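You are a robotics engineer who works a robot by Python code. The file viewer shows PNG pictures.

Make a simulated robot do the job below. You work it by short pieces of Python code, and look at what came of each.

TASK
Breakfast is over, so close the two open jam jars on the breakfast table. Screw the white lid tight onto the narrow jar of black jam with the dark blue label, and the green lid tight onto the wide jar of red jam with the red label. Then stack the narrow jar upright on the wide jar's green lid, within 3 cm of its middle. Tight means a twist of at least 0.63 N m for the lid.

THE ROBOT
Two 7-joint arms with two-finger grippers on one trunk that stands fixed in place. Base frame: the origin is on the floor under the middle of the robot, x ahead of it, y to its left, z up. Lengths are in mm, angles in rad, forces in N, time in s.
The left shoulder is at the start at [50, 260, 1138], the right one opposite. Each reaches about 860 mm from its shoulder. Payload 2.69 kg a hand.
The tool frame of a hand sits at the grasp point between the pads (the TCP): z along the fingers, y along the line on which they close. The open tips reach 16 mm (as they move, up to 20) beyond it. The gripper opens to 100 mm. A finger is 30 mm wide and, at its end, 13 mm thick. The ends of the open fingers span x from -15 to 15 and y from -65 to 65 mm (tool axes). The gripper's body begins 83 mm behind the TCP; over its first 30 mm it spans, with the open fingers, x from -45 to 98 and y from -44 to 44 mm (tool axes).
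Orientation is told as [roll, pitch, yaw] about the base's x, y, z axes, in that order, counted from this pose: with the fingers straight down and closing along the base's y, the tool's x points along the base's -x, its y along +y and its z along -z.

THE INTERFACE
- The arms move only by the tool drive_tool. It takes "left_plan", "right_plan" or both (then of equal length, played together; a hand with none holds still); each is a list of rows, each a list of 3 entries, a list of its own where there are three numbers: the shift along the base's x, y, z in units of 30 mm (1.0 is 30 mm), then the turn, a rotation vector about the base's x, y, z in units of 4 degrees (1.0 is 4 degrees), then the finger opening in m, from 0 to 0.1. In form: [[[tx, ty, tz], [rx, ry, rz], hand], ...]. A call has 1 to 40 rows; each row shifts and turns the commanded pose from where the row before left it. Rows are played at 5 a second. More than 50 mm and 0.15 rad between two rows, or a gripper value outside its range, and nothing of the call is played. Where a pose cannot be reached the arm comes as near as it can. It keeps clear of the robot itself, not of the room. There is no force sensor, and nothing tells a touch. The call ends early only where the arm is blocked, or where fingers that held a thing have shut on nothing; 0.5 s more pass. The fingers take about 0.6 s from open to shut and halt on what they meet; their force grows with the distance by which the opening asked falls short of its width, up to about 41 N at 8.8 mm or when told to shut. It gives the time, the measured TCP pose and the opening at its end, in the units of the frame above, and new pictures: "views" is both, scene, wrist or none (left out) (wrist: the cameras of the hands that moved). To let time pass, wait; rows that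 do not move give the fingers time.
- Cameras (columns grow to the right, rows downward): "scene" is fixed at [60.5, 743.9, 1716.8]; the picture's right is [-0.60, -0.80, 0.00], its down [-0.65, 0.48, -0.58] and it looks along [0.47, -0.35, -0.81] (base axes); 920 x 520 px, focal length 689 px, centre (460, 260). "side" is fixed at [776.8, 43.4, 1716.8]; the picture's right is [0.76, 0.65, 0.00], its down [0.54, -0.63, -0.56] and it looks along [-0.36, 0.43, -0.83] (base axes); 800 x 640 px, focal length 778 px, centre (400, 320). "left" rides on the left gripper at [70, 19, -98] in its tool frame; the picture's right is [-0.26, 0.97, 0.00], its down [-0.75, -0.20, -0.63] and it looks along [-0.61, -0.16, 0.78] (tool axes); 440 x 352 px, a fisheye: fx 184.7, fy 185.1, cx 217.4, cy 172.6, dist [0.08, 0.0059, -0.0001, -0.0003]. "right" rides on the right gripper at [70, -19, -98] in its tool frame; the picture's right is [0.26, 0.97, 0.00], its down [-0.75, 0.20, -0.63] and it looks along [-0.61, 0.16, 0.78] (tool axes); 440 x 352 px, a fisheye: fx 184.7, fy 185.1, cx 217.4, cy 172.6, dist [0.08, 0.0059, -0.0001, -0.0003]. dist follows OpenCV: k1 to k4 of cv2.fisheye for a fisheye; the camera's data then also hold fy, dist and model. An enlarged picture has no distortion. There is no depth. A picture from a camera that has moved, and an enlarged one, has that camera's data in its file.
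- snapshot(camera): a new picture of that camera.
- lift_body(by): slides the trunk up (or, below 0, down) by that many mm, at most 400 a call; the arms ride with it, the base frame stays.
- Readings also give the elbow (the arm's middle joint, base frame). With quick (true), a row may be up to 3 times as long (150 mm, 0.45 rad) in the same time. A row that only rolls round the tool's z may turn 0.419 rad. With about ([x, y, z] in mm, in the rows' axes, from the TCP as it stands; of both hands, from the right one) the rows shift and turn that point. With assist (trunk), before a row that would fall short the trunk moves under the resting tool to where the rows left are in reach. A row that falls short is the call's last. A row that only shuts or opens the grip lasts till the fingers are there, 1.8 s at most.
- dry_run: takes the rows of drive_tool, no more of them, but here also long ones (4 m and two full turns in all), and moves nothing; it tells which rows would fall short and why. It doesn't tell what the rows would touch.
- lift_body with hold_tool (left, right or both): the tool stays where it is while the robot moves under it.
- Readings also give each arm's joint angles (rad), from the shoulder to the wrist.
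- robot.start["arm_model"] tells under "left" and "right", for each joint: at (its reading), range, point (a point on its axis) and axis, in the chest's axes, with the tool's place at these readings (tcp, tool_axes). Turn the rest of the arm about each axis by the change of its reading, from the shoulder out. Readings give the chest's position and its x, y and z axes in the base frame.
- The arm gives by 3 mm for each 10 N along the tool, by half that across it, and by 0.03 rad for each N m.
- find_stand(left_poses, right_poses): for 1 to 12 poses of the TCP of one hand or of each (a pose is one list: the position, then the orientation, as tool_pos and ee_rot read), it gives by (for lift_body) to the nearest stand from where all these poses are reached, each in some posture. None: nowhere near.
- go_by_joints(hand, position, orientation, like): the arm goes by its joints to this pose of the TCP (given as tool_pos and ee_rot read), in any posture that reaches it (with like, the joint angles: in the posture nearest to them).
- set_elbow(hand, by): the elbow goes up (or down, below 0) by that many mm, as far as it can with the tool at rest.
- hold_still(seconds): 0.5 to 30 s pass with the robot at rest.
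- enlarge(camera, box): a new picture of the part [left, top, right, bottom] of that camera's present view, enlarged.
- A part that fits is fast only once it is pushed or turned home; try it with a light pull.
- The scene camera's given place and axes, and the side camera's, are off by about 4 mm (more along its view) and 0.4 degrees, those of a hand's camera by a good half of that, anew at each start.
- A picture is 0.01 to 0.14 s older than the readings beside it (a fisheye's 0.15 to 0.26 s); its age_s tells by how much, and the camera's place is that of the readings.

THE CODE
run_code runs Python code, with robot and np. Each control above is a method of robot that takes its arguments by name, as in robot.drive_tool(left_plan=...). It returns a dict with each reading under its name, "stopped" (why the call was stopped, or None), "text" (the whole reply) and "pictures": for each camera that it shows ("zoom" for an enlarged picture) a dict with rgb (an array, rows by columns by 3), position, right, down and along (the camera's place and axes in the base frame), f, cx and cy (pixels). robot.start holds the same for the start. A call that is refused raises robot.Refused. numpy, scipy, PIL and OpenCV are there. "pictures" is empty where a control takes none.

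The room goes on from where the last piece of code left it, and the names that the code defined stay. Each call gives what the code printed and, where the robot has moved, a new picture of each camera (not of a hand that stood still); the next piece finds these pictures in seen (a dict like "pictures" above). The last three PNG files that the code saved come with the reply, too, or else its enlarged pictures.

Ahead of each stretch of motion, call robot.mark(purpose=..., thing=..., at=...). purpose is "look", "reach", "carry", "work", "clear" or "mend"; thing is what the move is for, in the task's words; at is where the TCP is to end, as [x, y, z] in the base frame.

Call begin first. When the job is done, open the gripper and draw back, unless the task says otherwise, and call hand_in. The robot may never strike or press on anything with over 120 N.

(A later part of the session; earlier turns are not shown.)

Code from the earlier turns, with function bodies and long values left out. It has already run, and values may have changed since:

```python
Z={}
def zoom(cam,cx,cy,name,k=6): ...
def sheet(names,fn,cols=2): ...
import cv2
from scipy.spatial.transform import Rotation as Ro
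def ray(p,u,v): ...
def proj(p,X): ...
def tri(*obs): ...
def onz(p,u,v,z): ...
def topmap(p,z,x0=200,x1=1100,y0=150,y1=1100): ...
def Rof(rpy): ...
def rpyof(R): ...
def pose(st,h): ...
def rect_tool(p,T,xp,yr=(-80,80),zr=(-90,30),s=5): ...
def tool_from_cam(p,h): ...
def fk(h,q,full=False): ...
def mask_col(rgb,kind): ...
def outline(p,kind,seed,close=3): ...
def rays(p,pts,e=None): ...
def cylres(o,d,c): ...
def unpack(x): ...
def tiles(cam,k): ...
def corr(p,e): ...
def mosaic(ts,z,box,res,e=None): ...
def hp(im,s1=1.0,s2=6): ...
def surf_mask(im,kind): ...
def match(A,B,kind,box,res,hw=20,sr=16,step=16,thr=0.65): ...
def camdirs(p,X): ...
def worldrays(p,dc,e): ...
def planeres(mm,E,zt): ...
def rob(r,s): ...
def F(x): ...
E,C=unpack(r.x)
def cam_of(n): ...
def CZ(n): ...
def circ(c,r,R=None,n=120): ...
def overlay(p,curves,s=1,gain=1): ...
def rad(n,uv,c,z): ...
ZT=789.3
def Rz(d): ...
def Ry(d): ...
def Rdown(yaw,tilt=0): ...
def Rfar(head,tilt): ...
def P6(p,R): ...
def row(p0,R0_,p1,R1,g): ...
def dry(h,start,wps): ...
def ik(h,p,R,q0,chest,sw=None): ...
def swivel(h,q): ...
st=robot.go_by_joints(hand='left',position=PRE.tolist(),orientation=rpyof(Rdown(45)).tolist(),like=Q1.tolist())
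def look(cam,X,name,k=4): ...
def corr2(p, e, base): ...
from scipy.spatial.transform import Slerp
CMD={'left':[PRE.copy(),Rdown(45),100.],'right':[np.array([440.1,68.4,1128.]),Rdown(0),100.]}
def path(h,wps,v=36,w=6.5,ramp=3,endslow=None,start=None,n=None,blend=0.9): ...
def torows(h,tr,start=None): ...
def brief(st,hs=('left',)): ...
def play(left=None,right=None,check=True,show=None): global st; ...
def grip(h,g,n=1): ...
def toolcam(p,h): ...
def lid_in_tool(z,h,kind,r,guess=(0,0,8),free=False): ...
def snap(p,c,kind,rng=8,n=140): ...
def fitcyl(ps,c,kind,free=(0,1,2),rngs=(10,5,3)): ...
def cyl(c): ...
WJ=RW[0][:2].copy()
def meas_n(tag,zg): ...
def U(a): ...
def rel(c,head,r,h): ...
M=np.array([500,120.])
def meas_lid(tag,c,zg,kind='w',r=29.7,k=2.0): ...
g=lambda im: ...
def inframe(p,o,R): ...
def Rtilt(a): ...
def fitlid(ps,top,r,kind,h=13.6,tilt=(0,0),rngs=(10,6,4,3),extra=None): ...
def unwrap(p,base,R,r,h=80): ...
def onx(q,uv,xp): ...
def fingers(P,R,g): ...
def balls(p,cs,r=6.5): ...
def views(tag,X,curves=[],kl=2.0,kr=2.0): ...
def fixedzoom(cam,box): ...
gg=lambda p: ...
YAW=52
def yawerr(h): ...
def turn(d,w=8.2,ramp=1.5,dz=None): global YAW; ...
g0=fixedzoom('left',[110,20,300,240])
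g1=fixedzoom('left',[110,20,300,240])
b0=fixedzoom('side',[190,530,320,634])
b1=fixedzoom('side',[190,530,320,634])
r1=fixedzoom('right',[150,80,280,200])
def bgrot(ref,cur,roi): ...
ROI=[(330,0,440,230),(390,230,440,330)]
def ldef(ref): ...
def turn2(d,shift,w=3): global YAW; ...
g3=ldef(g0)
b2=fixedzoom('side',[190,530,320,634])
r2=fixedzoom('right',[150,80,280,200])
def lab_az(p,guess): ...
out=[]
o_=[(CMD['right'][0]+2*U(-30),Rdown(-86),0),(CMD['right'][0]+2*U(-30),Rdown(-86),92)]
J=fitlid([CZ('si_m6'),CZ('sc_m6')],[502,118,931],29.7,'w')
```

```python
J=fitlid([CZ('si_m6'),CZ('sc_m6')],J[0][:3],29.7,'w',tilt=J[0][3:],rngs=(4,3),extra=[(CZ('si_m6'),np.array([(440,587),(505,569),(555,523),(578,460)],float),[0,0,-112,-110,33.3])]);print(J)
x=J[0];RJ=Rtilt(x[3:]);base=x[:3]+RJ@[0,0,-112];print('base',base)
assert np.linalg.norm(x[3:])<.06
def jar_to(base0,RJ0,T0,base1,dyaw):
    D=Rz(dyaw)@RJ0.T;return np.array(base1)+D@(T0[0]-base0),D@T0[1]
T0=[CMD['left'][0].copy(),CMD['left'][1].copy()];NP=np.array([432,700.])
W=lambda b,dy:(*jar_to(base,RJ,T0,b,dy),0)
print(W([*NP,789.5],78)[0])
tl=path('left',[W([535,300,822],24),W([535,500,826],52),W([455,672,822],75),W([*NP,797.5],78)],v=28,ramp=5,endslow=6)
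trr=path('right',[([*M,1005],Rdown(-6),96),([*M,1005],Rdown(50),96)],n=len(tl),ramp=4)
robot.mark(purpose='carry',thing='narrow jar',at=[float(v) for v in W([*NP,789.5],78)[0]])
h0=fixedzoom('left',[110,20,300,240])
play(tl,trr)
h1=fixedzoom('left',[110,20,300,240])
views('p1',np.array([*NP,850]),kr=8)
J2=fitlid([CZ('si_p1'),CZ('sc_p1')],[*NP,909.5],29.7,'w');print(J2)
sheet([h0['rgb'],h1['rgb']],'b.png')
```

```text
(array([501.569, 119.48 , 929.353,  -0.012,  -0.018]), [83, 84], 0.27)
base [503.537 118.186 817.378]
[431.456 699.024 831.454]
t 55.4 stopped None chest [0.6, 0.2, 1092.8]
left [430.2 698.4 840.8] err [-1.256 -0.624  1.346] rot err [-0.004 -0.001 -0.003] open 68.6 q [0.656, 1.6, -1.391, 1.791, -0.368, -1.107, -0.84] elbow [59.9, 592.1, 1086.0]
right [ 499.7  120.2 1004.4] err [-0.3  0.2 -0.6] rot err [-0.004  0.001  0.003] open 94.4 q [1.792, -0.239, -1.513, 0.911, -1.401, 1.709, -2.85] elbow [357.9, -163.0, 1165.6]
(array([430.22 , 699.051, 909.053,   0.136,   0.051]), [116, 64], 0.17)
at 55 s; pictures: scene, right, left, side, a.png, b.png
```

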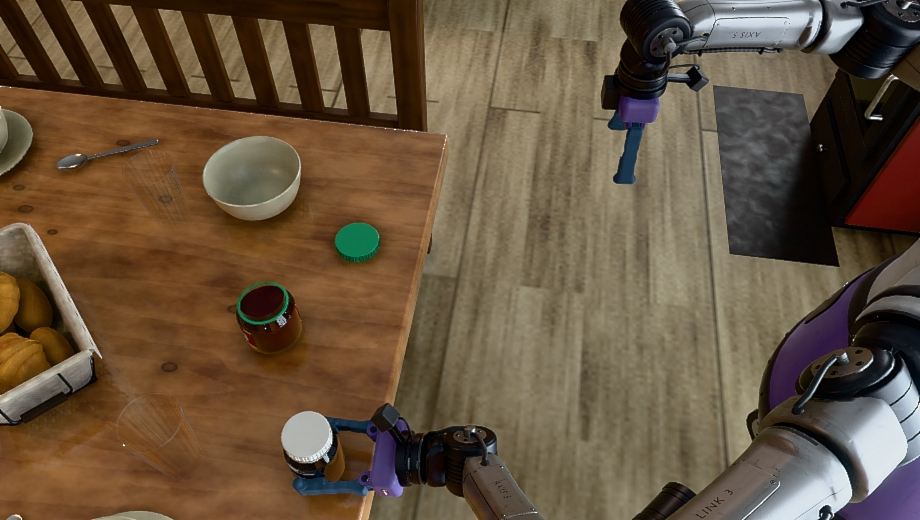

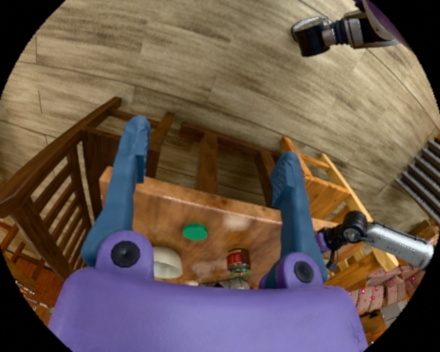

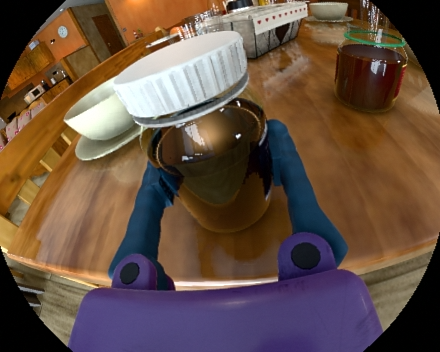

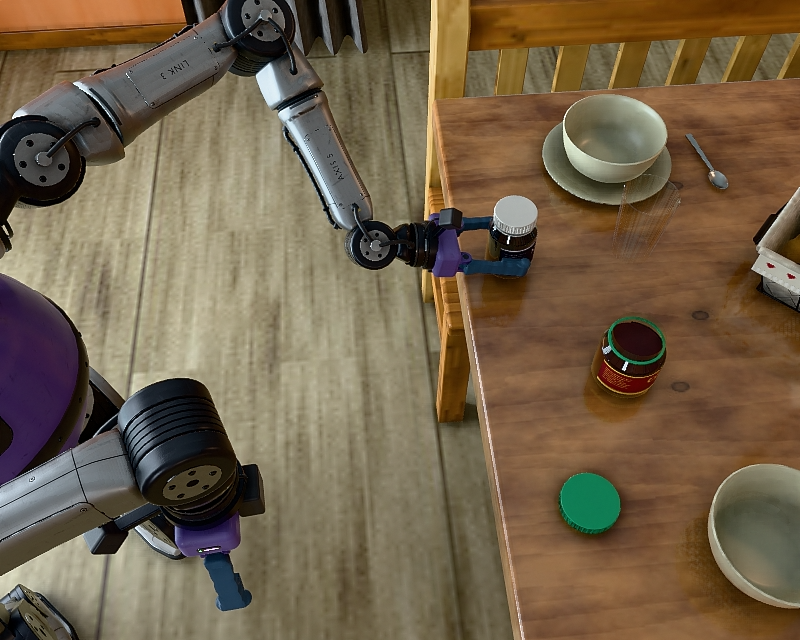

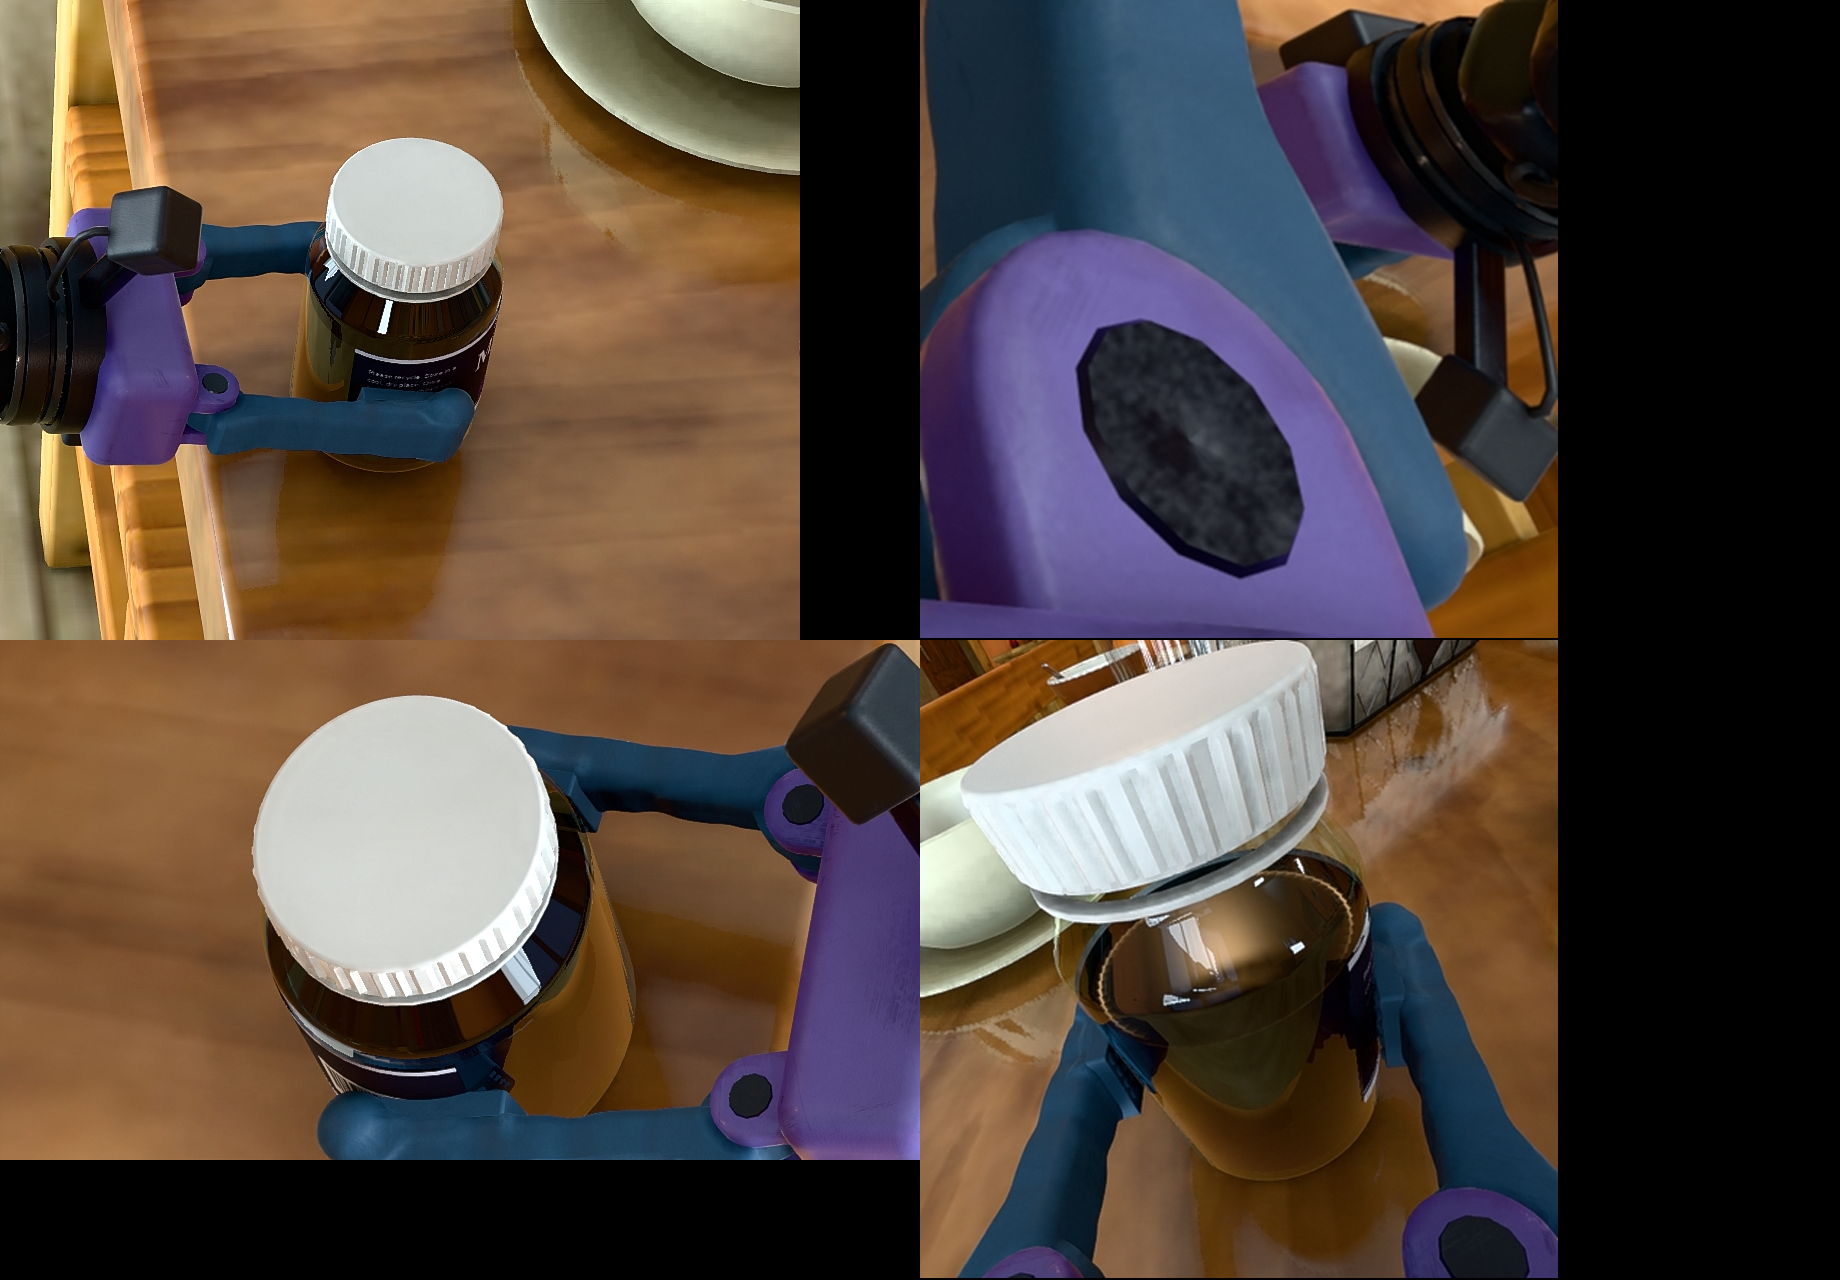

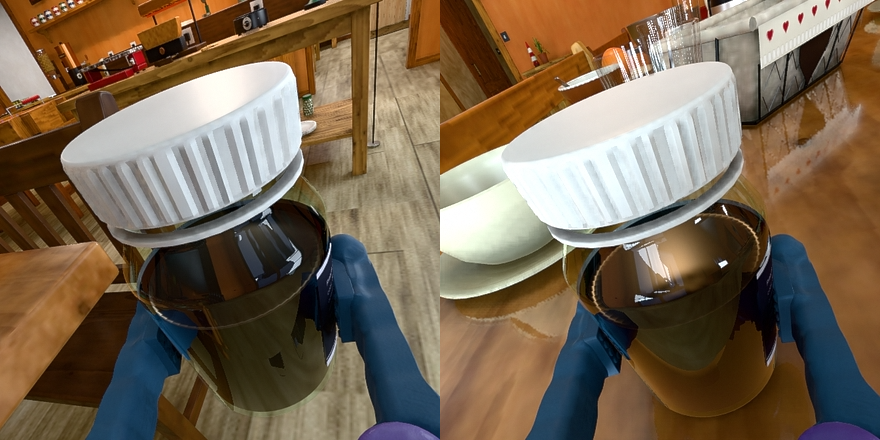

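```python
bc=[0,0,-112,-111.5,33.2]
J2=fitlid([CZ('si_p1'),CZ('sc_p1')],[430.2,699.5,909.5],29.7,'w',h=18.9,extra=[(CZ('si_p1'),np.array([(378,472),(335,460)],float),bc),(CZ('sc_p1'),np.array([(636,368),(610,445)],float),bc)]);print(J2)
x=J2[0];RJ=Rtilt(x[3:]);base=x[:3]+RJ@[0,0,-112];print(base)
assert np.linalg.norm(x[3:])<.04
T0=[CMD['left'][0].copy(),CMD['left'][1].copy()]
w=W([base[0],base[1],788.7],0);print(w[0],rpyof(w[1]))
play(path('left',[w],v=4,ramp=1.5)+[(w[0],w[1],100)])
NP=base[:2].copy()
views('p2',np.array([*NP,850]),kr=8)
J2=fitlid([CZ('si_p2'),CZ('sc_p2')],[*NP,901.5],29.7,'w',h=18.9);print(J2)
```

```text
(array([428.879, 700.753, 910.503,   0.007,   0.002]), [138, 141], 0.07)
[428.62  701.575 798.506]
[431.361 699.324 829.672] [ 0.033  1.406 -2.271]
t 56.7 stopped None chest [0.4, -0.1, 1092.8]
left [429.8 699.7 831.9] err [-1.561  0.376  2.228] rot err [ 0.006  0.001 -0.002] open 100.0 q [0.644, 1.58, -1.4, 1.772, -0.384, -1.112, -0.822] elbow [61.4, 590.4, 1084.6]
(array([429.035, 700.457, 901.527,   0.   ,   0.001]), [139, 141], 0.08)
at 57 s; pictures: scene, left, side, a.png
```

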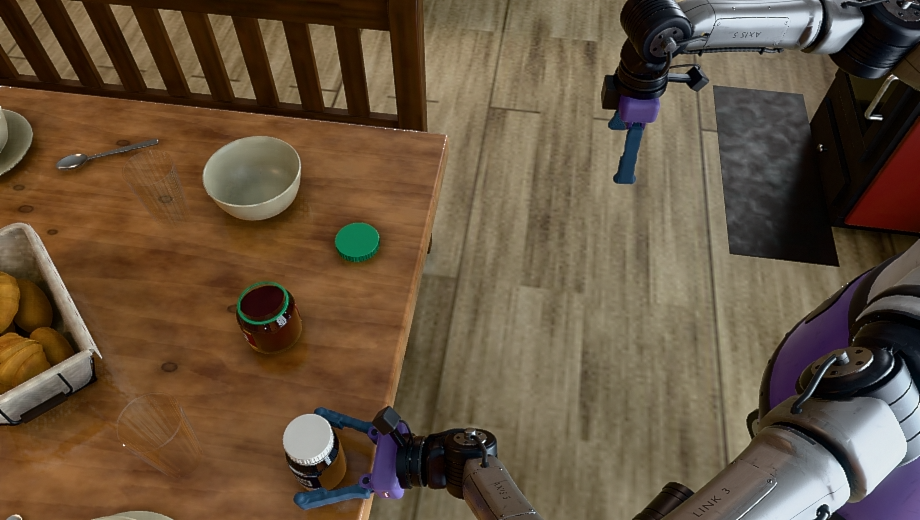

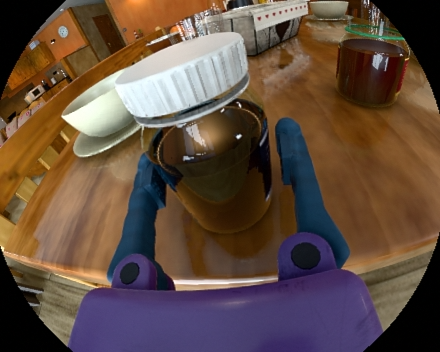

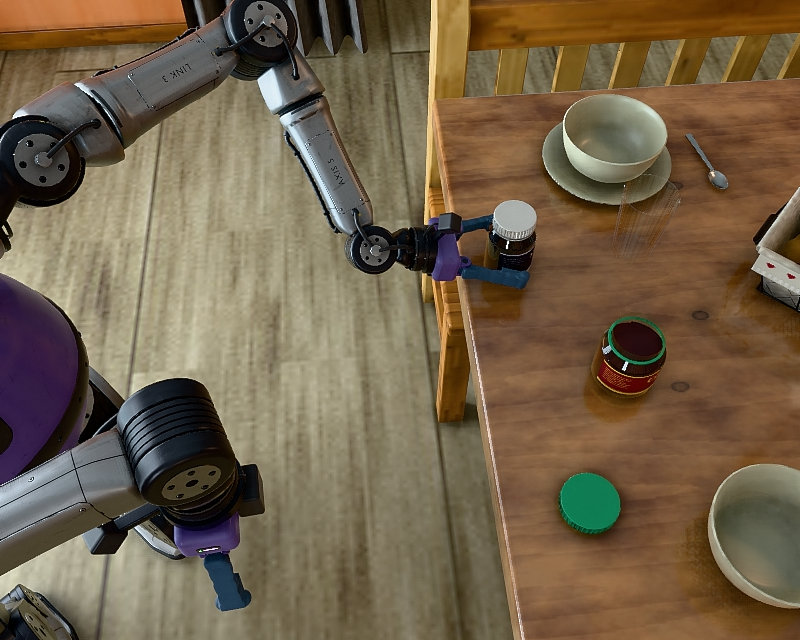

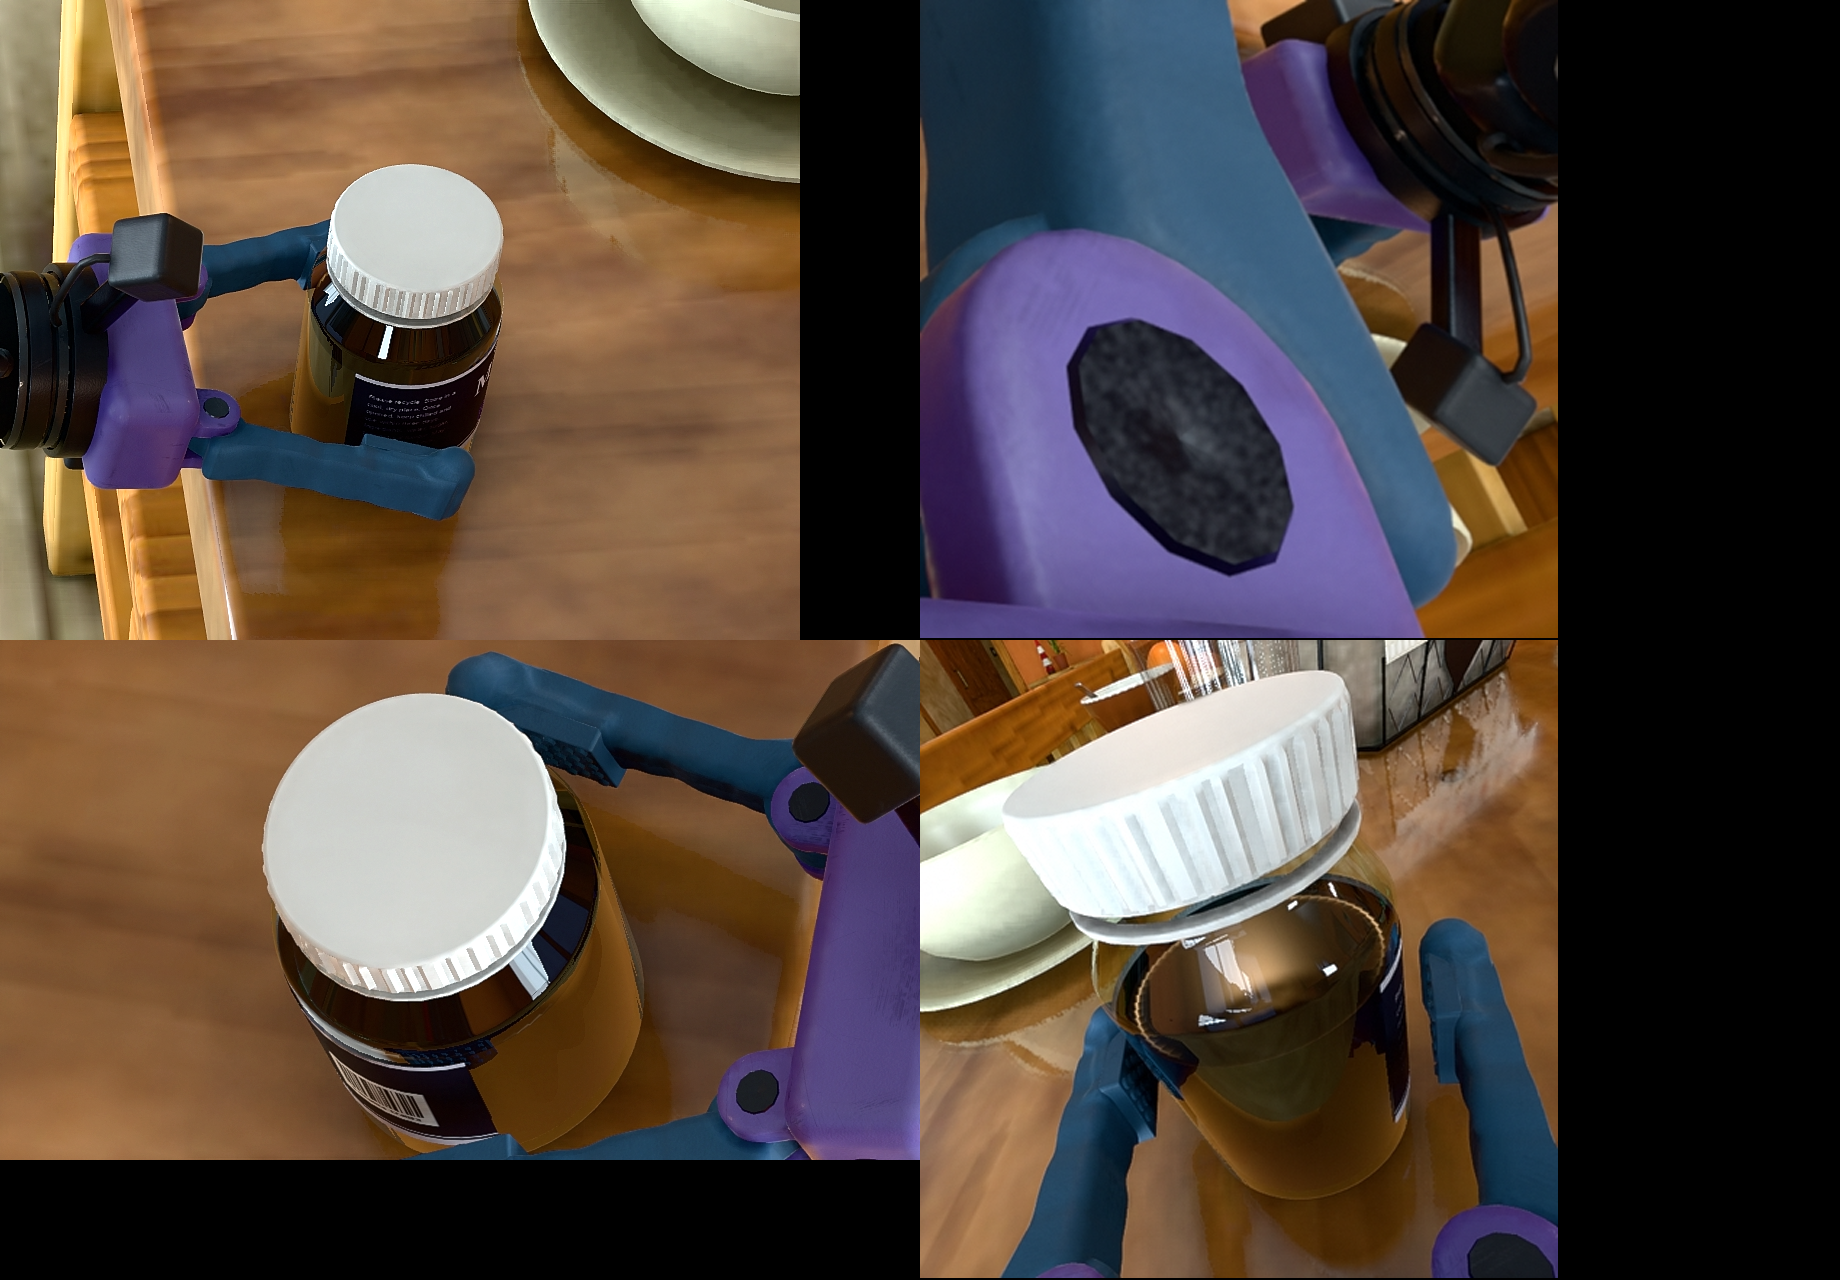

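```python
NP=J2[0][:2].copy();GL=np.array([727.1,460.25]);TH=24
p0,R0c,_=CMD['left']
GG=rel(GL+[.8,.3],30,-1,23.0)
wpG=[(p0-64*U(48)+[0,0,5],R0c,100),(np.array([450,560,858.]),Rfar(40,72),100),(np.array([640,470,875.]),Rfar(32,38),96),(GG+[-4,-1,30],Rfar(30,TH),92),(GG+[0,0,2],Rfar(30,TH),92)]
rest=[(GG+[-5,5,90],Rfar(32,TH)),(rel(WJ,48,-1,135),Rfar(48,TH)),(rel(WJ,48,-1,110),Rfar(48,TH)),(rel(WJ,32,-1,110),Rfar(32,TH)),(rel(WJ,35,-50,100),Rfar(35,50)),(rel(WJ,36,-50,46),Rfar(36,80)),(rel(WJ,36,0,40),Rfar(36,80))]
print(dry('left',CMD['left'][:2],[w[:2] for w in wpG]+rest))
```

```text
every row is in reach
at 57 s; pictures: scene, side
```

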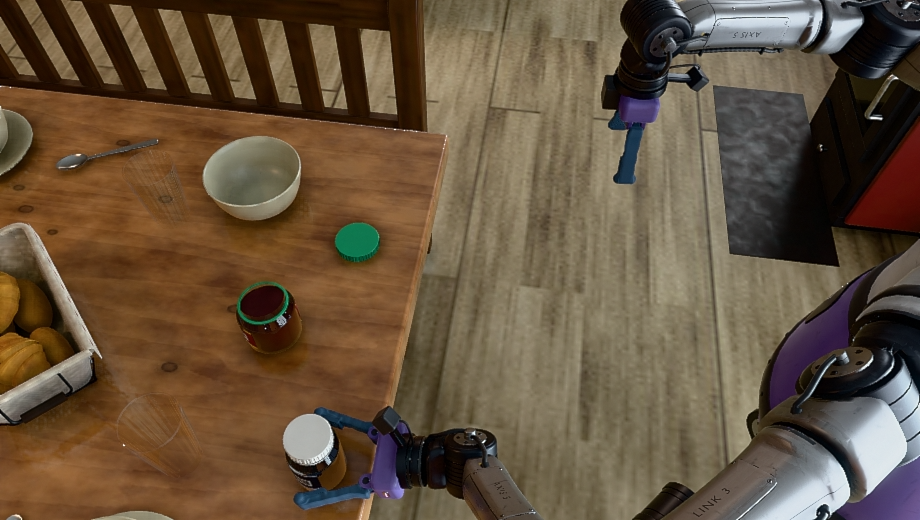

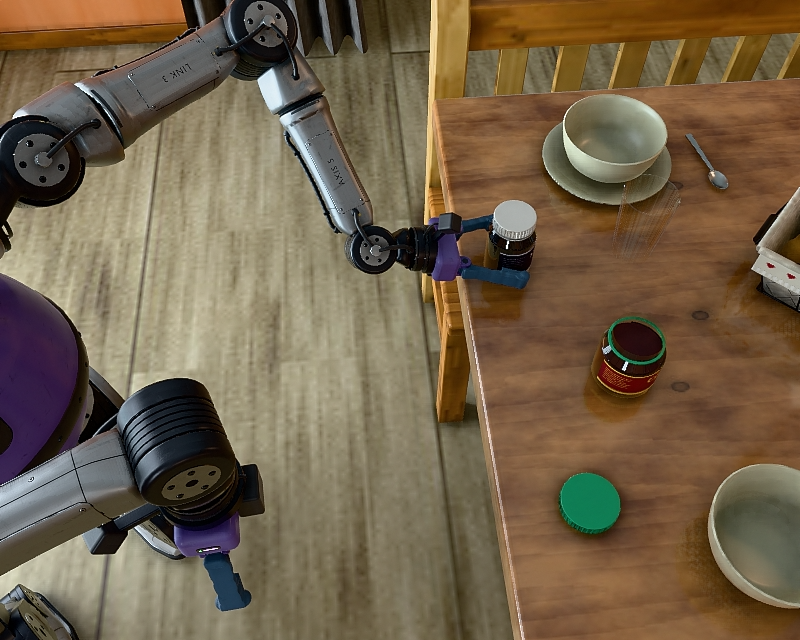

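```python
def handpts(g):
    a=np.radians((g-60)*15.4/40);P=[]
    for s in(-1,1):
        for d in(0,25,52,70,87,93):
            for x_ in(-14,0,14):
                for t in(-3,10): P.append([x_,s*(32.5+d*np.sin(a)+t*np.cos(a)),-73.5+d*np.cos(a)-t*np.sin(a)])
    for x_ in(-22,22):
        for y in(-44,0,44):P+=[[x_,y,-83],[x_,y,-113]]
    for y in(-16,16):P+=[[-45,y,-85],[-45,y,-130],[70,19+y,-88],[98,19+y,-105]]
    for t in np.arange(0,6.28,.5):P+=[[45*np.cos(t),45*np.sin(t),z] for z in(-150,-205,-245)]
    return np.array(P,float)
def clearance(h,tr,obst):
    W_=[CMD[h]]+list(tr);res={k:(1e9,0) for k in list(obst)+['table']}
    for i,(a,b) in enumerate(zip(W_,W_[1:])):
        for t in(.33,.66,1):
            R=Slerp([0,1],Ro.from_matrix([a[1],b[1]]))(t).as_matrix();X=handpts(max(b[2],60))@R.T+a[0]*(1-t)+b[0]*t
            for k,(c,r,zt) in obst.items():
                d=np.maximum(np.linalg.norm(X[:,:2]-c,axis=1)-r,X[:,2]-zt).min()
                if d<res[k][0]:res[k]=(round(float(d),1),i)
            d=np.maximum(X[:,2]-ZT,-((X[:,:2]-[442.6,591])@[.69,.724])).min()
            if d<res['table'][0]:res['table']=(round(float(d),1),i)
    return res
OBST={'nj':(NP,35,902),'wj':(WJ,42,887),'glass':(np.array([557,848]),45,915),'bowl':(np.array([920,545]),88,858)}
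wpG=[(p0-34*U(48)+[0,0,2],R0c,100),(p0-68*U(48)+[0,0,6],R0c,100),(p0-78*U(48)+25*U(-42)+[0,0,12],Rfar(46,78),100)]+wpG[1:]
tr=path('left',wpG,v=30,w=6.5,ramp=4,endslow=6);cl=clearance('left',tr,OBST);print(len(tr),cl)
assert cl['nj'][0]>8
robot.mark(purpose='reach',thing='green lid',at=[float(v) for v in GG])
play(tr)
def views2(tag,X,kl=2.0,kr=10):
    look('right',X,'r_'+tag,kr);look('side',X,'si_'+tag,5);look('scene',X,'sc_'+tag,6);look('left',X,'l_'+tag,kl)
    cs=fingers(*CMD['left'][:2],st['left_opening'])
    sheet([overlay(CZ('si_'+tag),balls(CZ('si_'+tag),cs),1,1.2),overlay(CZ('r_'+tag),[],1.45),overlay(CZ('sc_'+tag),balls(CZ('sc_'+tag),cs),1,1.2),overlay(CZ('l_'+tag),[],1.45)],'a.png')
views2('g1',np.array([*GL,803]))
```

```text
22 {'nj': (10.9, 0), 'wj': (79.3, 15), 'glass': (138.2, 0), 'bowl': (92.1, 21), 'table': (2.9, 21)}
t 61.4 stopped None chest [0.4, -0.2, 1092.8]
left [725.9 461.2 815.5] err [-1.134  1.15   1.2  ] rot err [ 0.003 -0.    -0.002] open 93.6 q [1.3, 0.539, -1.175, 0.623, 0.988, -1.178, -2.52] elbow [334.1, 413.0, 1022.6]
at 61 s; pictures: scene, left, side, a.png
```

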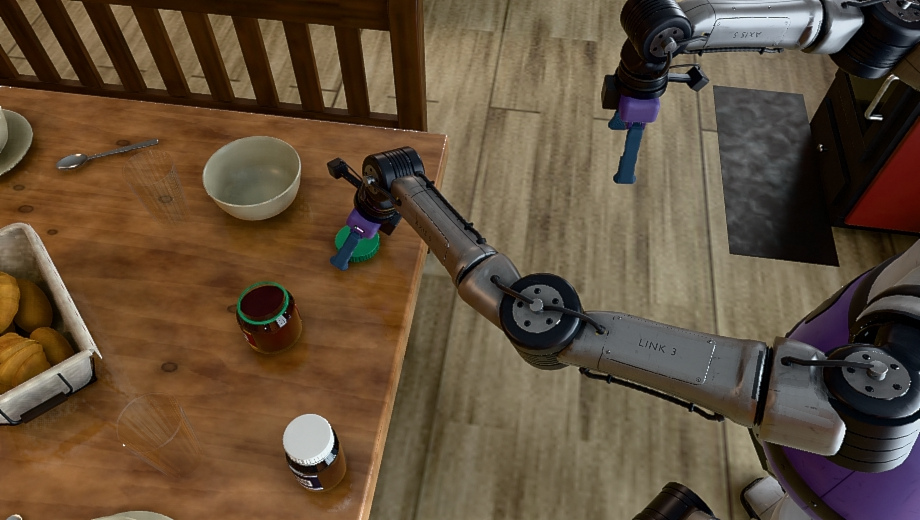

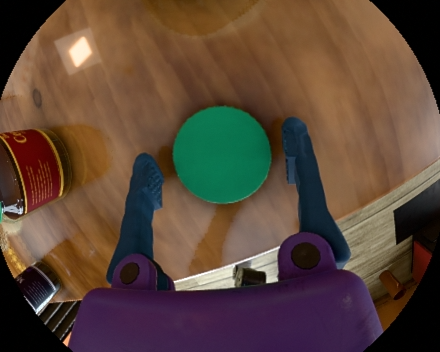

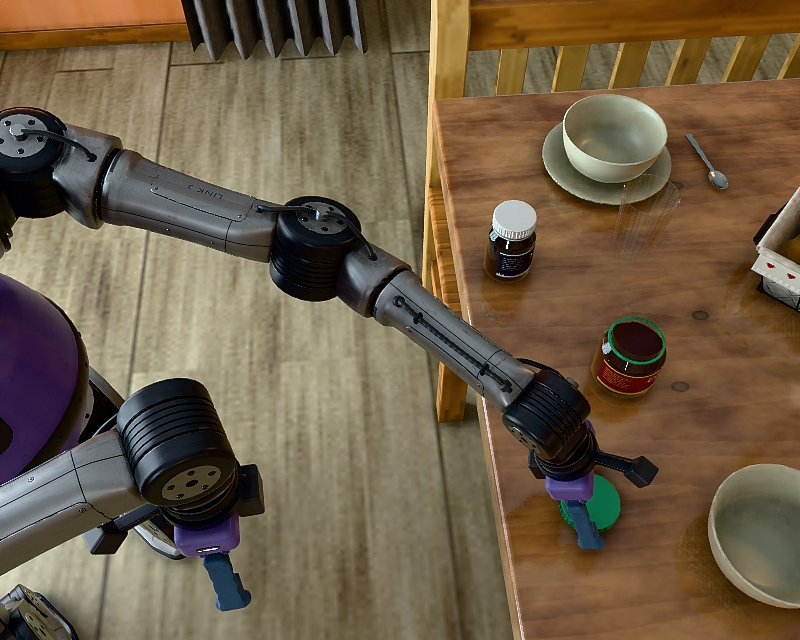

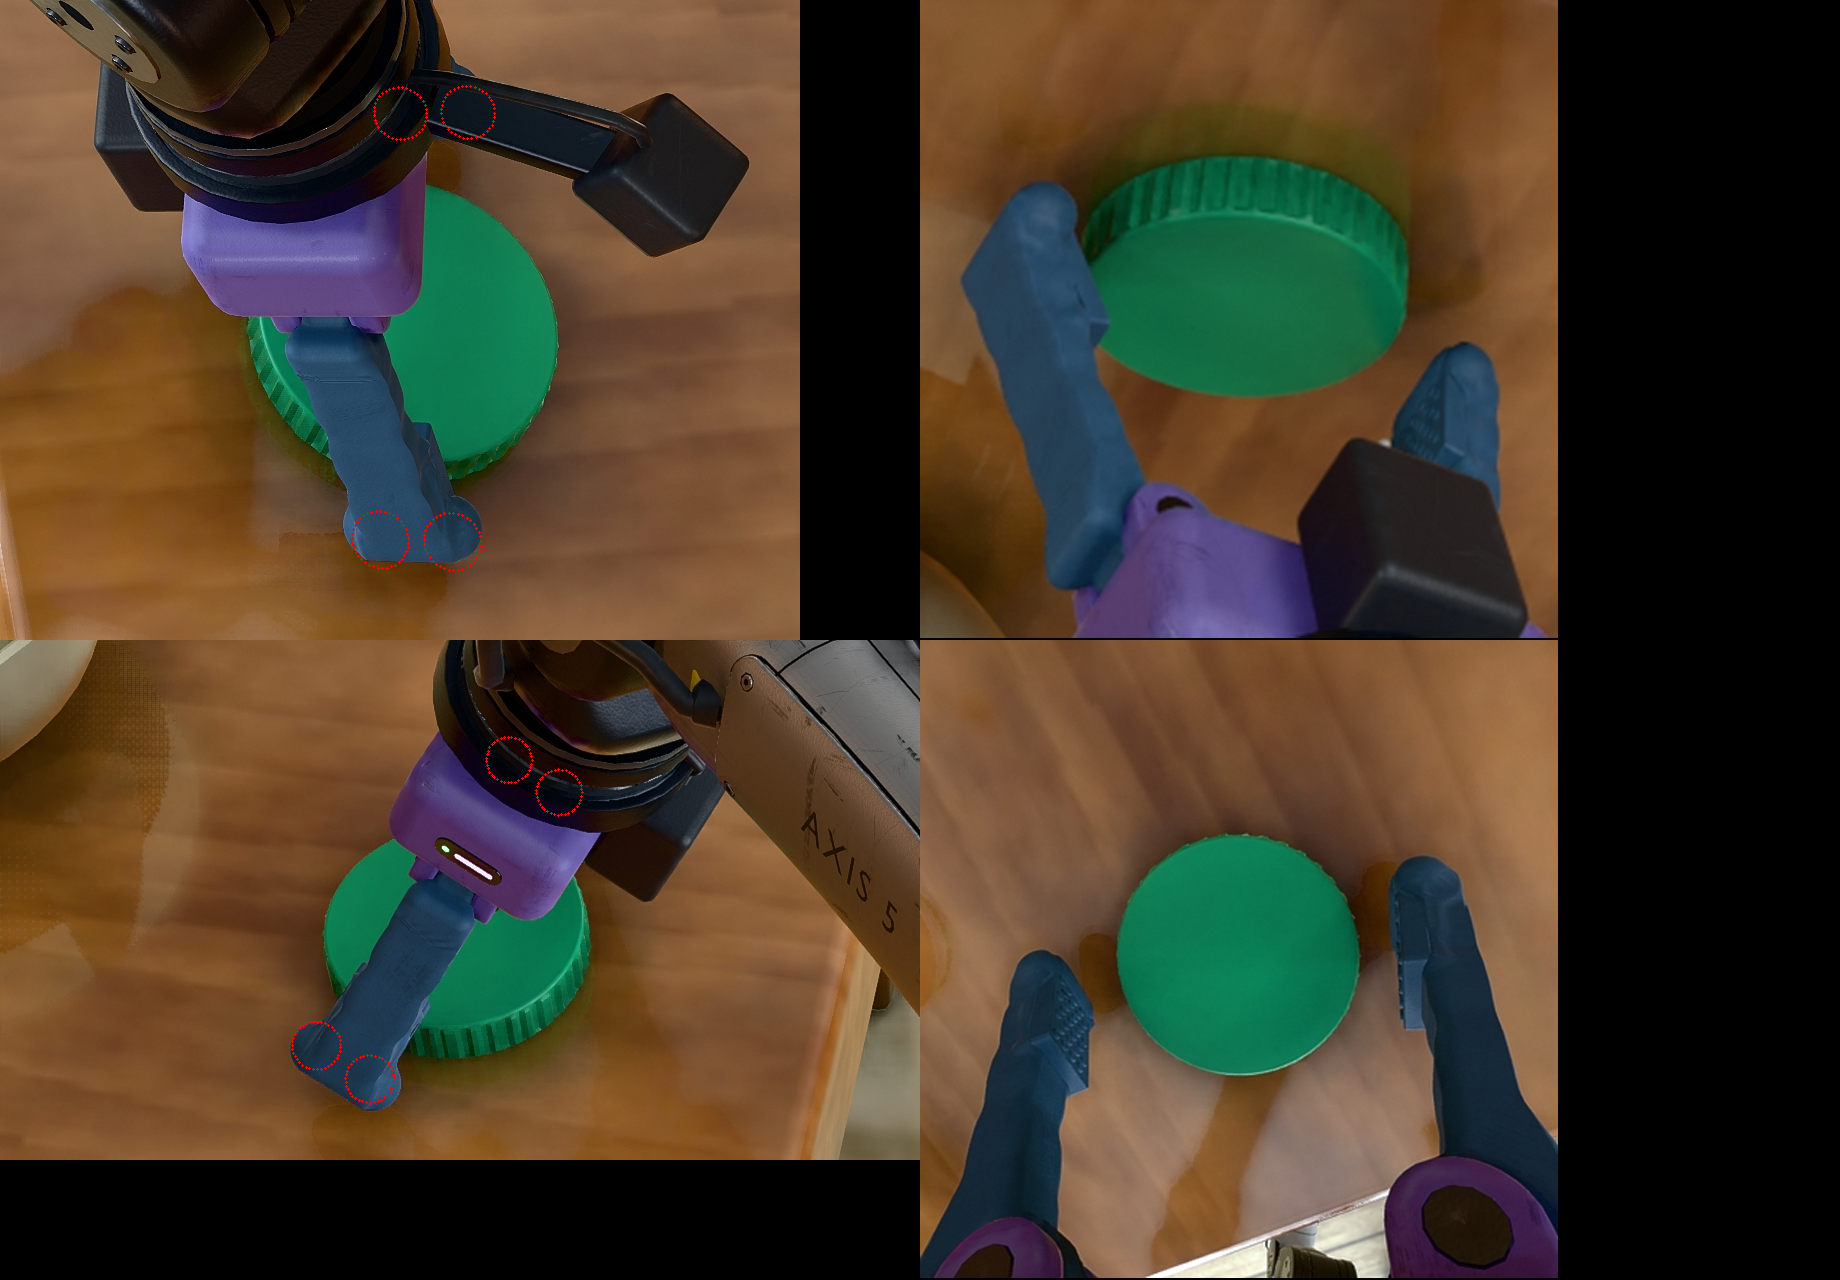

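```python
RGp=Rfar(30,TH);G2=GG+[0.7,-1.1,-1.0]
play([(G2,RGp,88),(G2,RGp,65)])
k0=fixedzoom('left',[130,80,310,230])
robot.mark(purpose='carry',thing='green lid',at=[float(v) for v in rel(WJ,48,-1,112)])
assert 68<st['left_opening']<77
play(path('left',[(G2+[-2,2,35],RGp,65)],v=16,ramp=2))
k1=fixedzoom('left',[130,80,310,230])
views2('g2',np.array([*GL,838]))
print(fitlid([CZ('si_g2'),CZ('sc_g2')],[GL[0]-2,GL[1]+2,838],36.5,'g'))
sheet([k0['rgb'],k1['rgb']],'b.png')
```

```text
t 62.3 stopped None chest [0.4, -0.2, 1092.8]
left [727.7 458.8 811.2] err [-0.034 -0.15  -0.1  ] rot err [ 0.004 -0.    -0.001] open 73.4 q [1.297, 0.536, -1.175, 0.62, 0.986, -1.173, -2.519] elbow [333.5, 411.0, 1021.2]
t 63.6 stopped None chest [0.4, -0.2, 1092.8]
left [724.3 461.6 847.4] err [-1.434  0.65   1.1  ] rot err [ 0.003 -0.    -0.002] open 73.4 q [1.337, 0.571, -1.162, 0.686, 0.984, -1.244, -2.51] elbow [332.8, 422.4, 1031.1]
(array([724.826, 462.967, 838.172,  -0.008,   0.001]), [82, 84], 0.08)
at 64 s; pictures: scene, left, side, a.png, b.png
```

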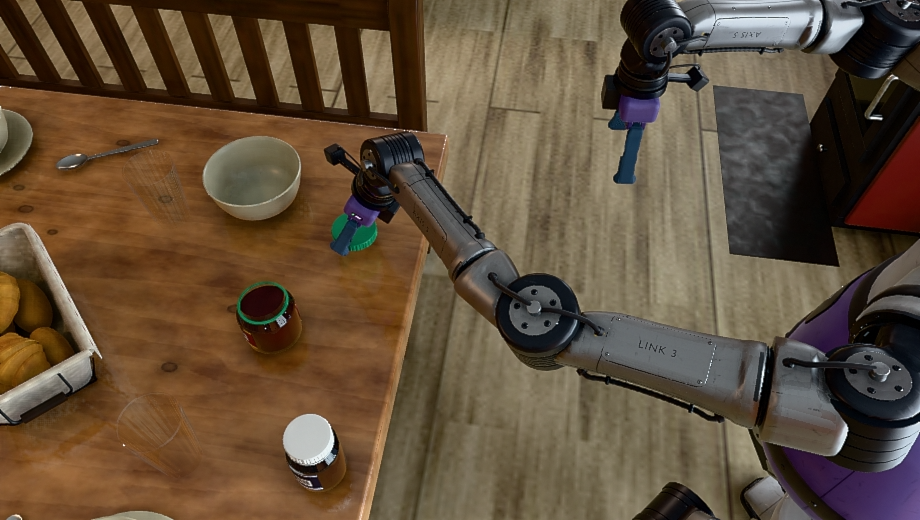

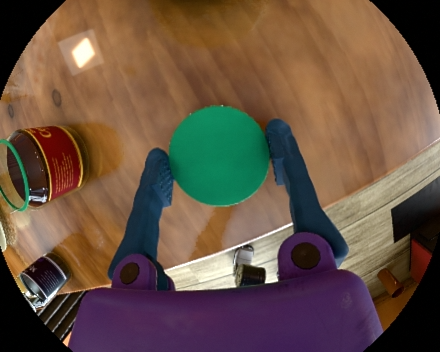

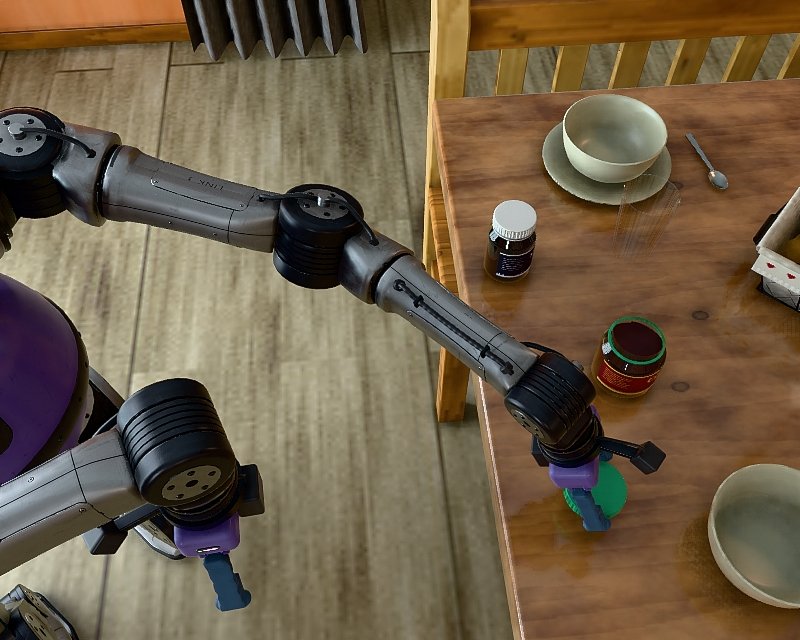

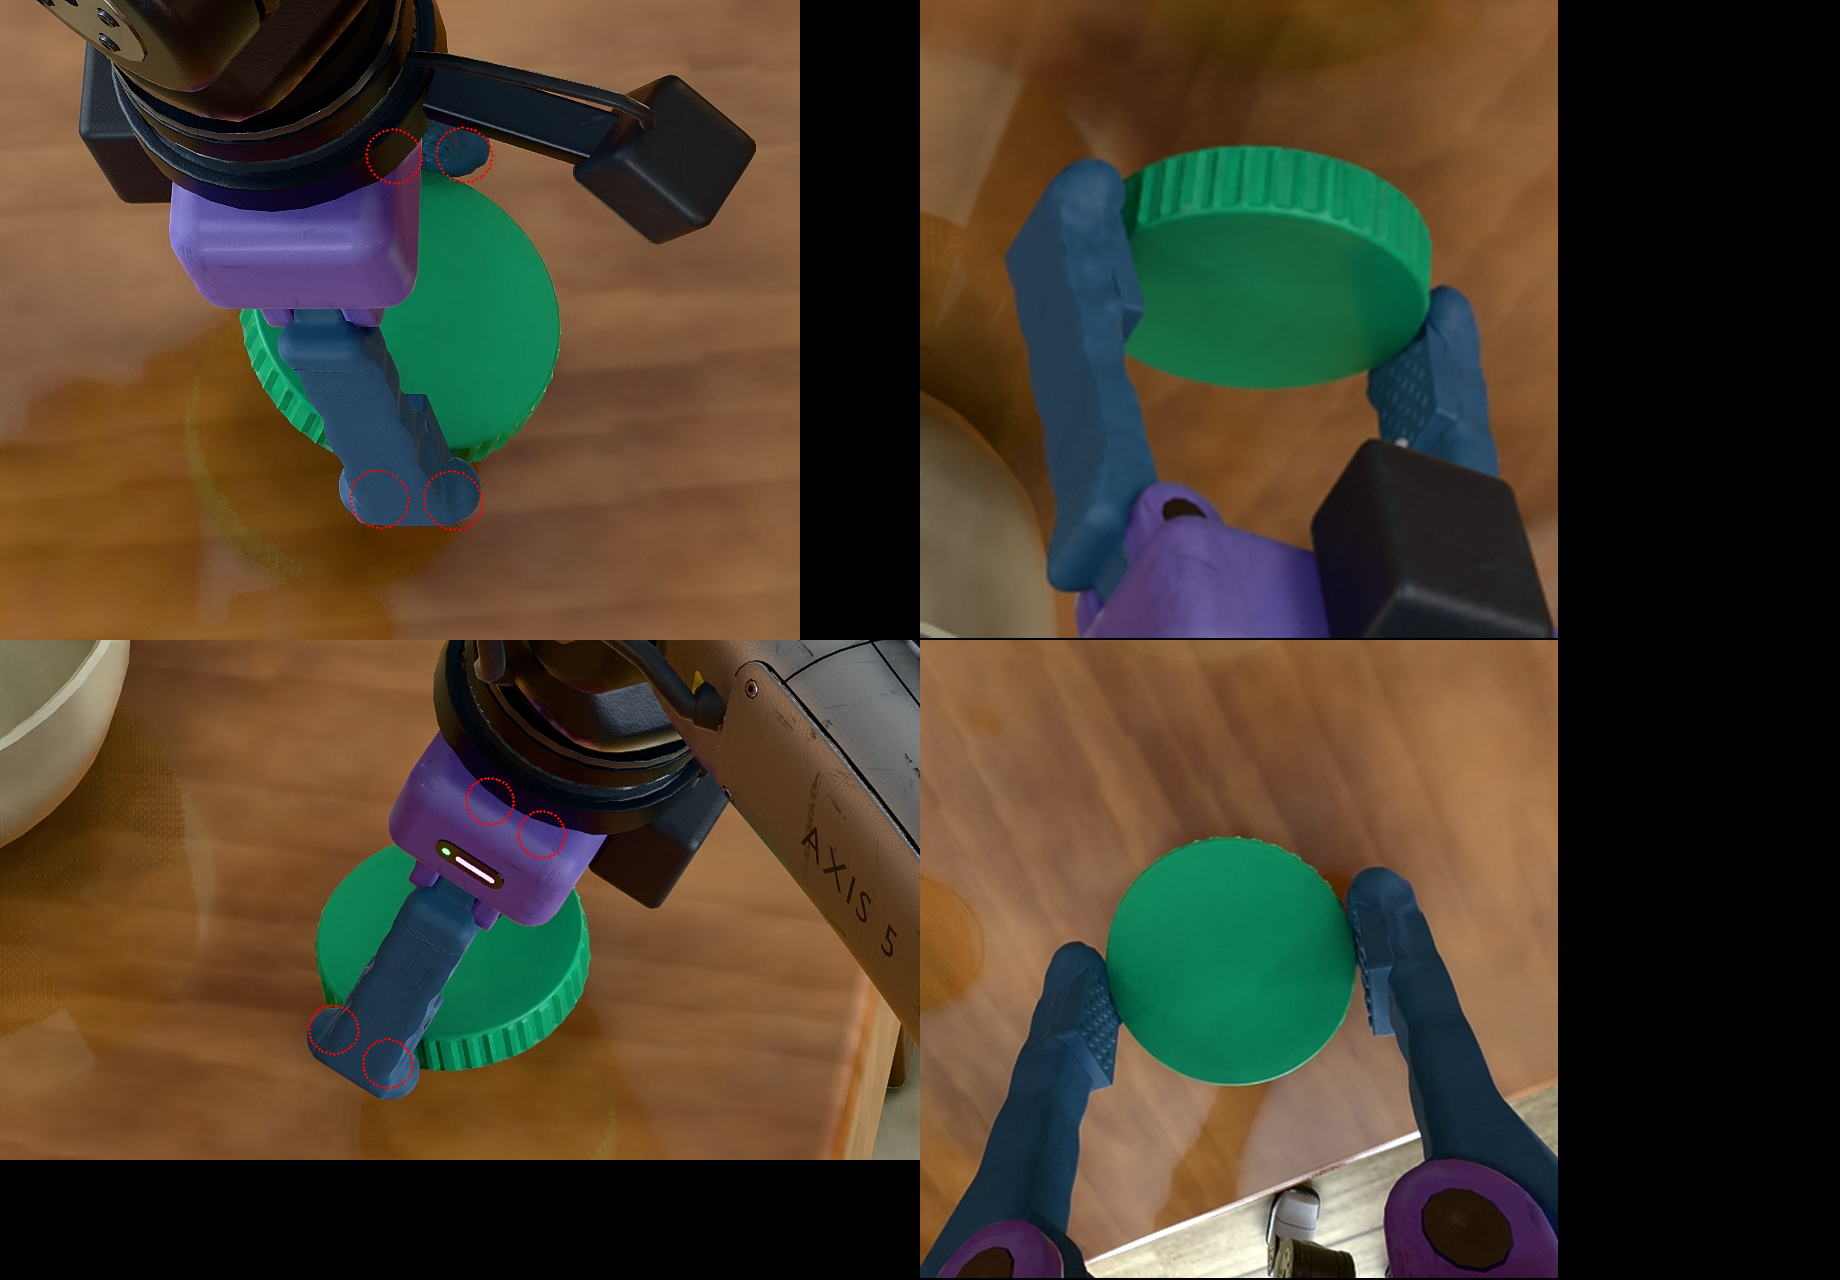

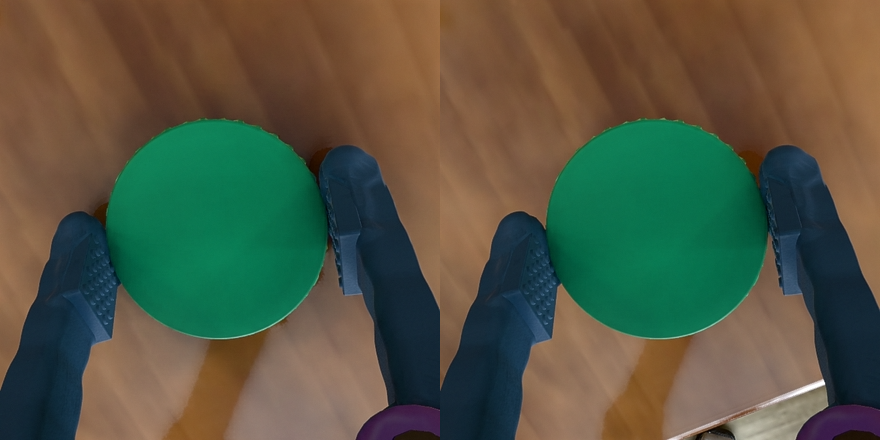

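```python
T0=[CMD['left'][0].copy(),CMD['left'][1].copy()];top0=np.array([724.83,462.97,838.17]);Rl=Rtilt([-.005,0])
WG=lambda b,dy:(*jar_to(top0,Rl,T0,b,dy),65)
tr=path('left',[WG([712,505,898],4),WG([690,570,920],11),WG([665,638,918],17),WG([*WJ,908],18)],v=26,ramp=3,endslow=5)
print(clearance('left',tr,OBST))
play(tr)
views2('g3',np.array([*WJ,890]),kl=2.4)
J3=fitlid([CZ('si_g3'),CZ('sc_g3')],[*WJ,908],36.5,'g');print(J3,WJ)
print(fitcyl([CZ('si_g3'),CZ('sc_g3')],[*WJ,894.4,908,36.5],'g'))
```

```text
{'nj': (135.4, 13), 'wj': (5.4, 13), 'glass': (128.6, 13), 'bowl': (88.1, 5), 'table': (34.8, 0)}
t 66.7 stopped None chest [-0.6, -0.2, 1092.9]
left [659.7 648.2 918.4] err [-1.206 -1.924  2.28 ] rot err [ 0.006 -0.002 -0.002] open 73.4 q [1.487, 0.735, -1.145, 0.45, 0.99, -1.304, -2.606] elbow [308.6, 468.6, 1079.8]
(array([659.82 , 650.766, 909.759,   0.006,  -0.002]), [77, 75], 0.06) [659.41  651.805]
(array([659.875, 650.809, 896.107, 909.707,  36.5  ]), [76, 75], 0.1)
at 67 s; pictures: scene, left, side, a.png
```

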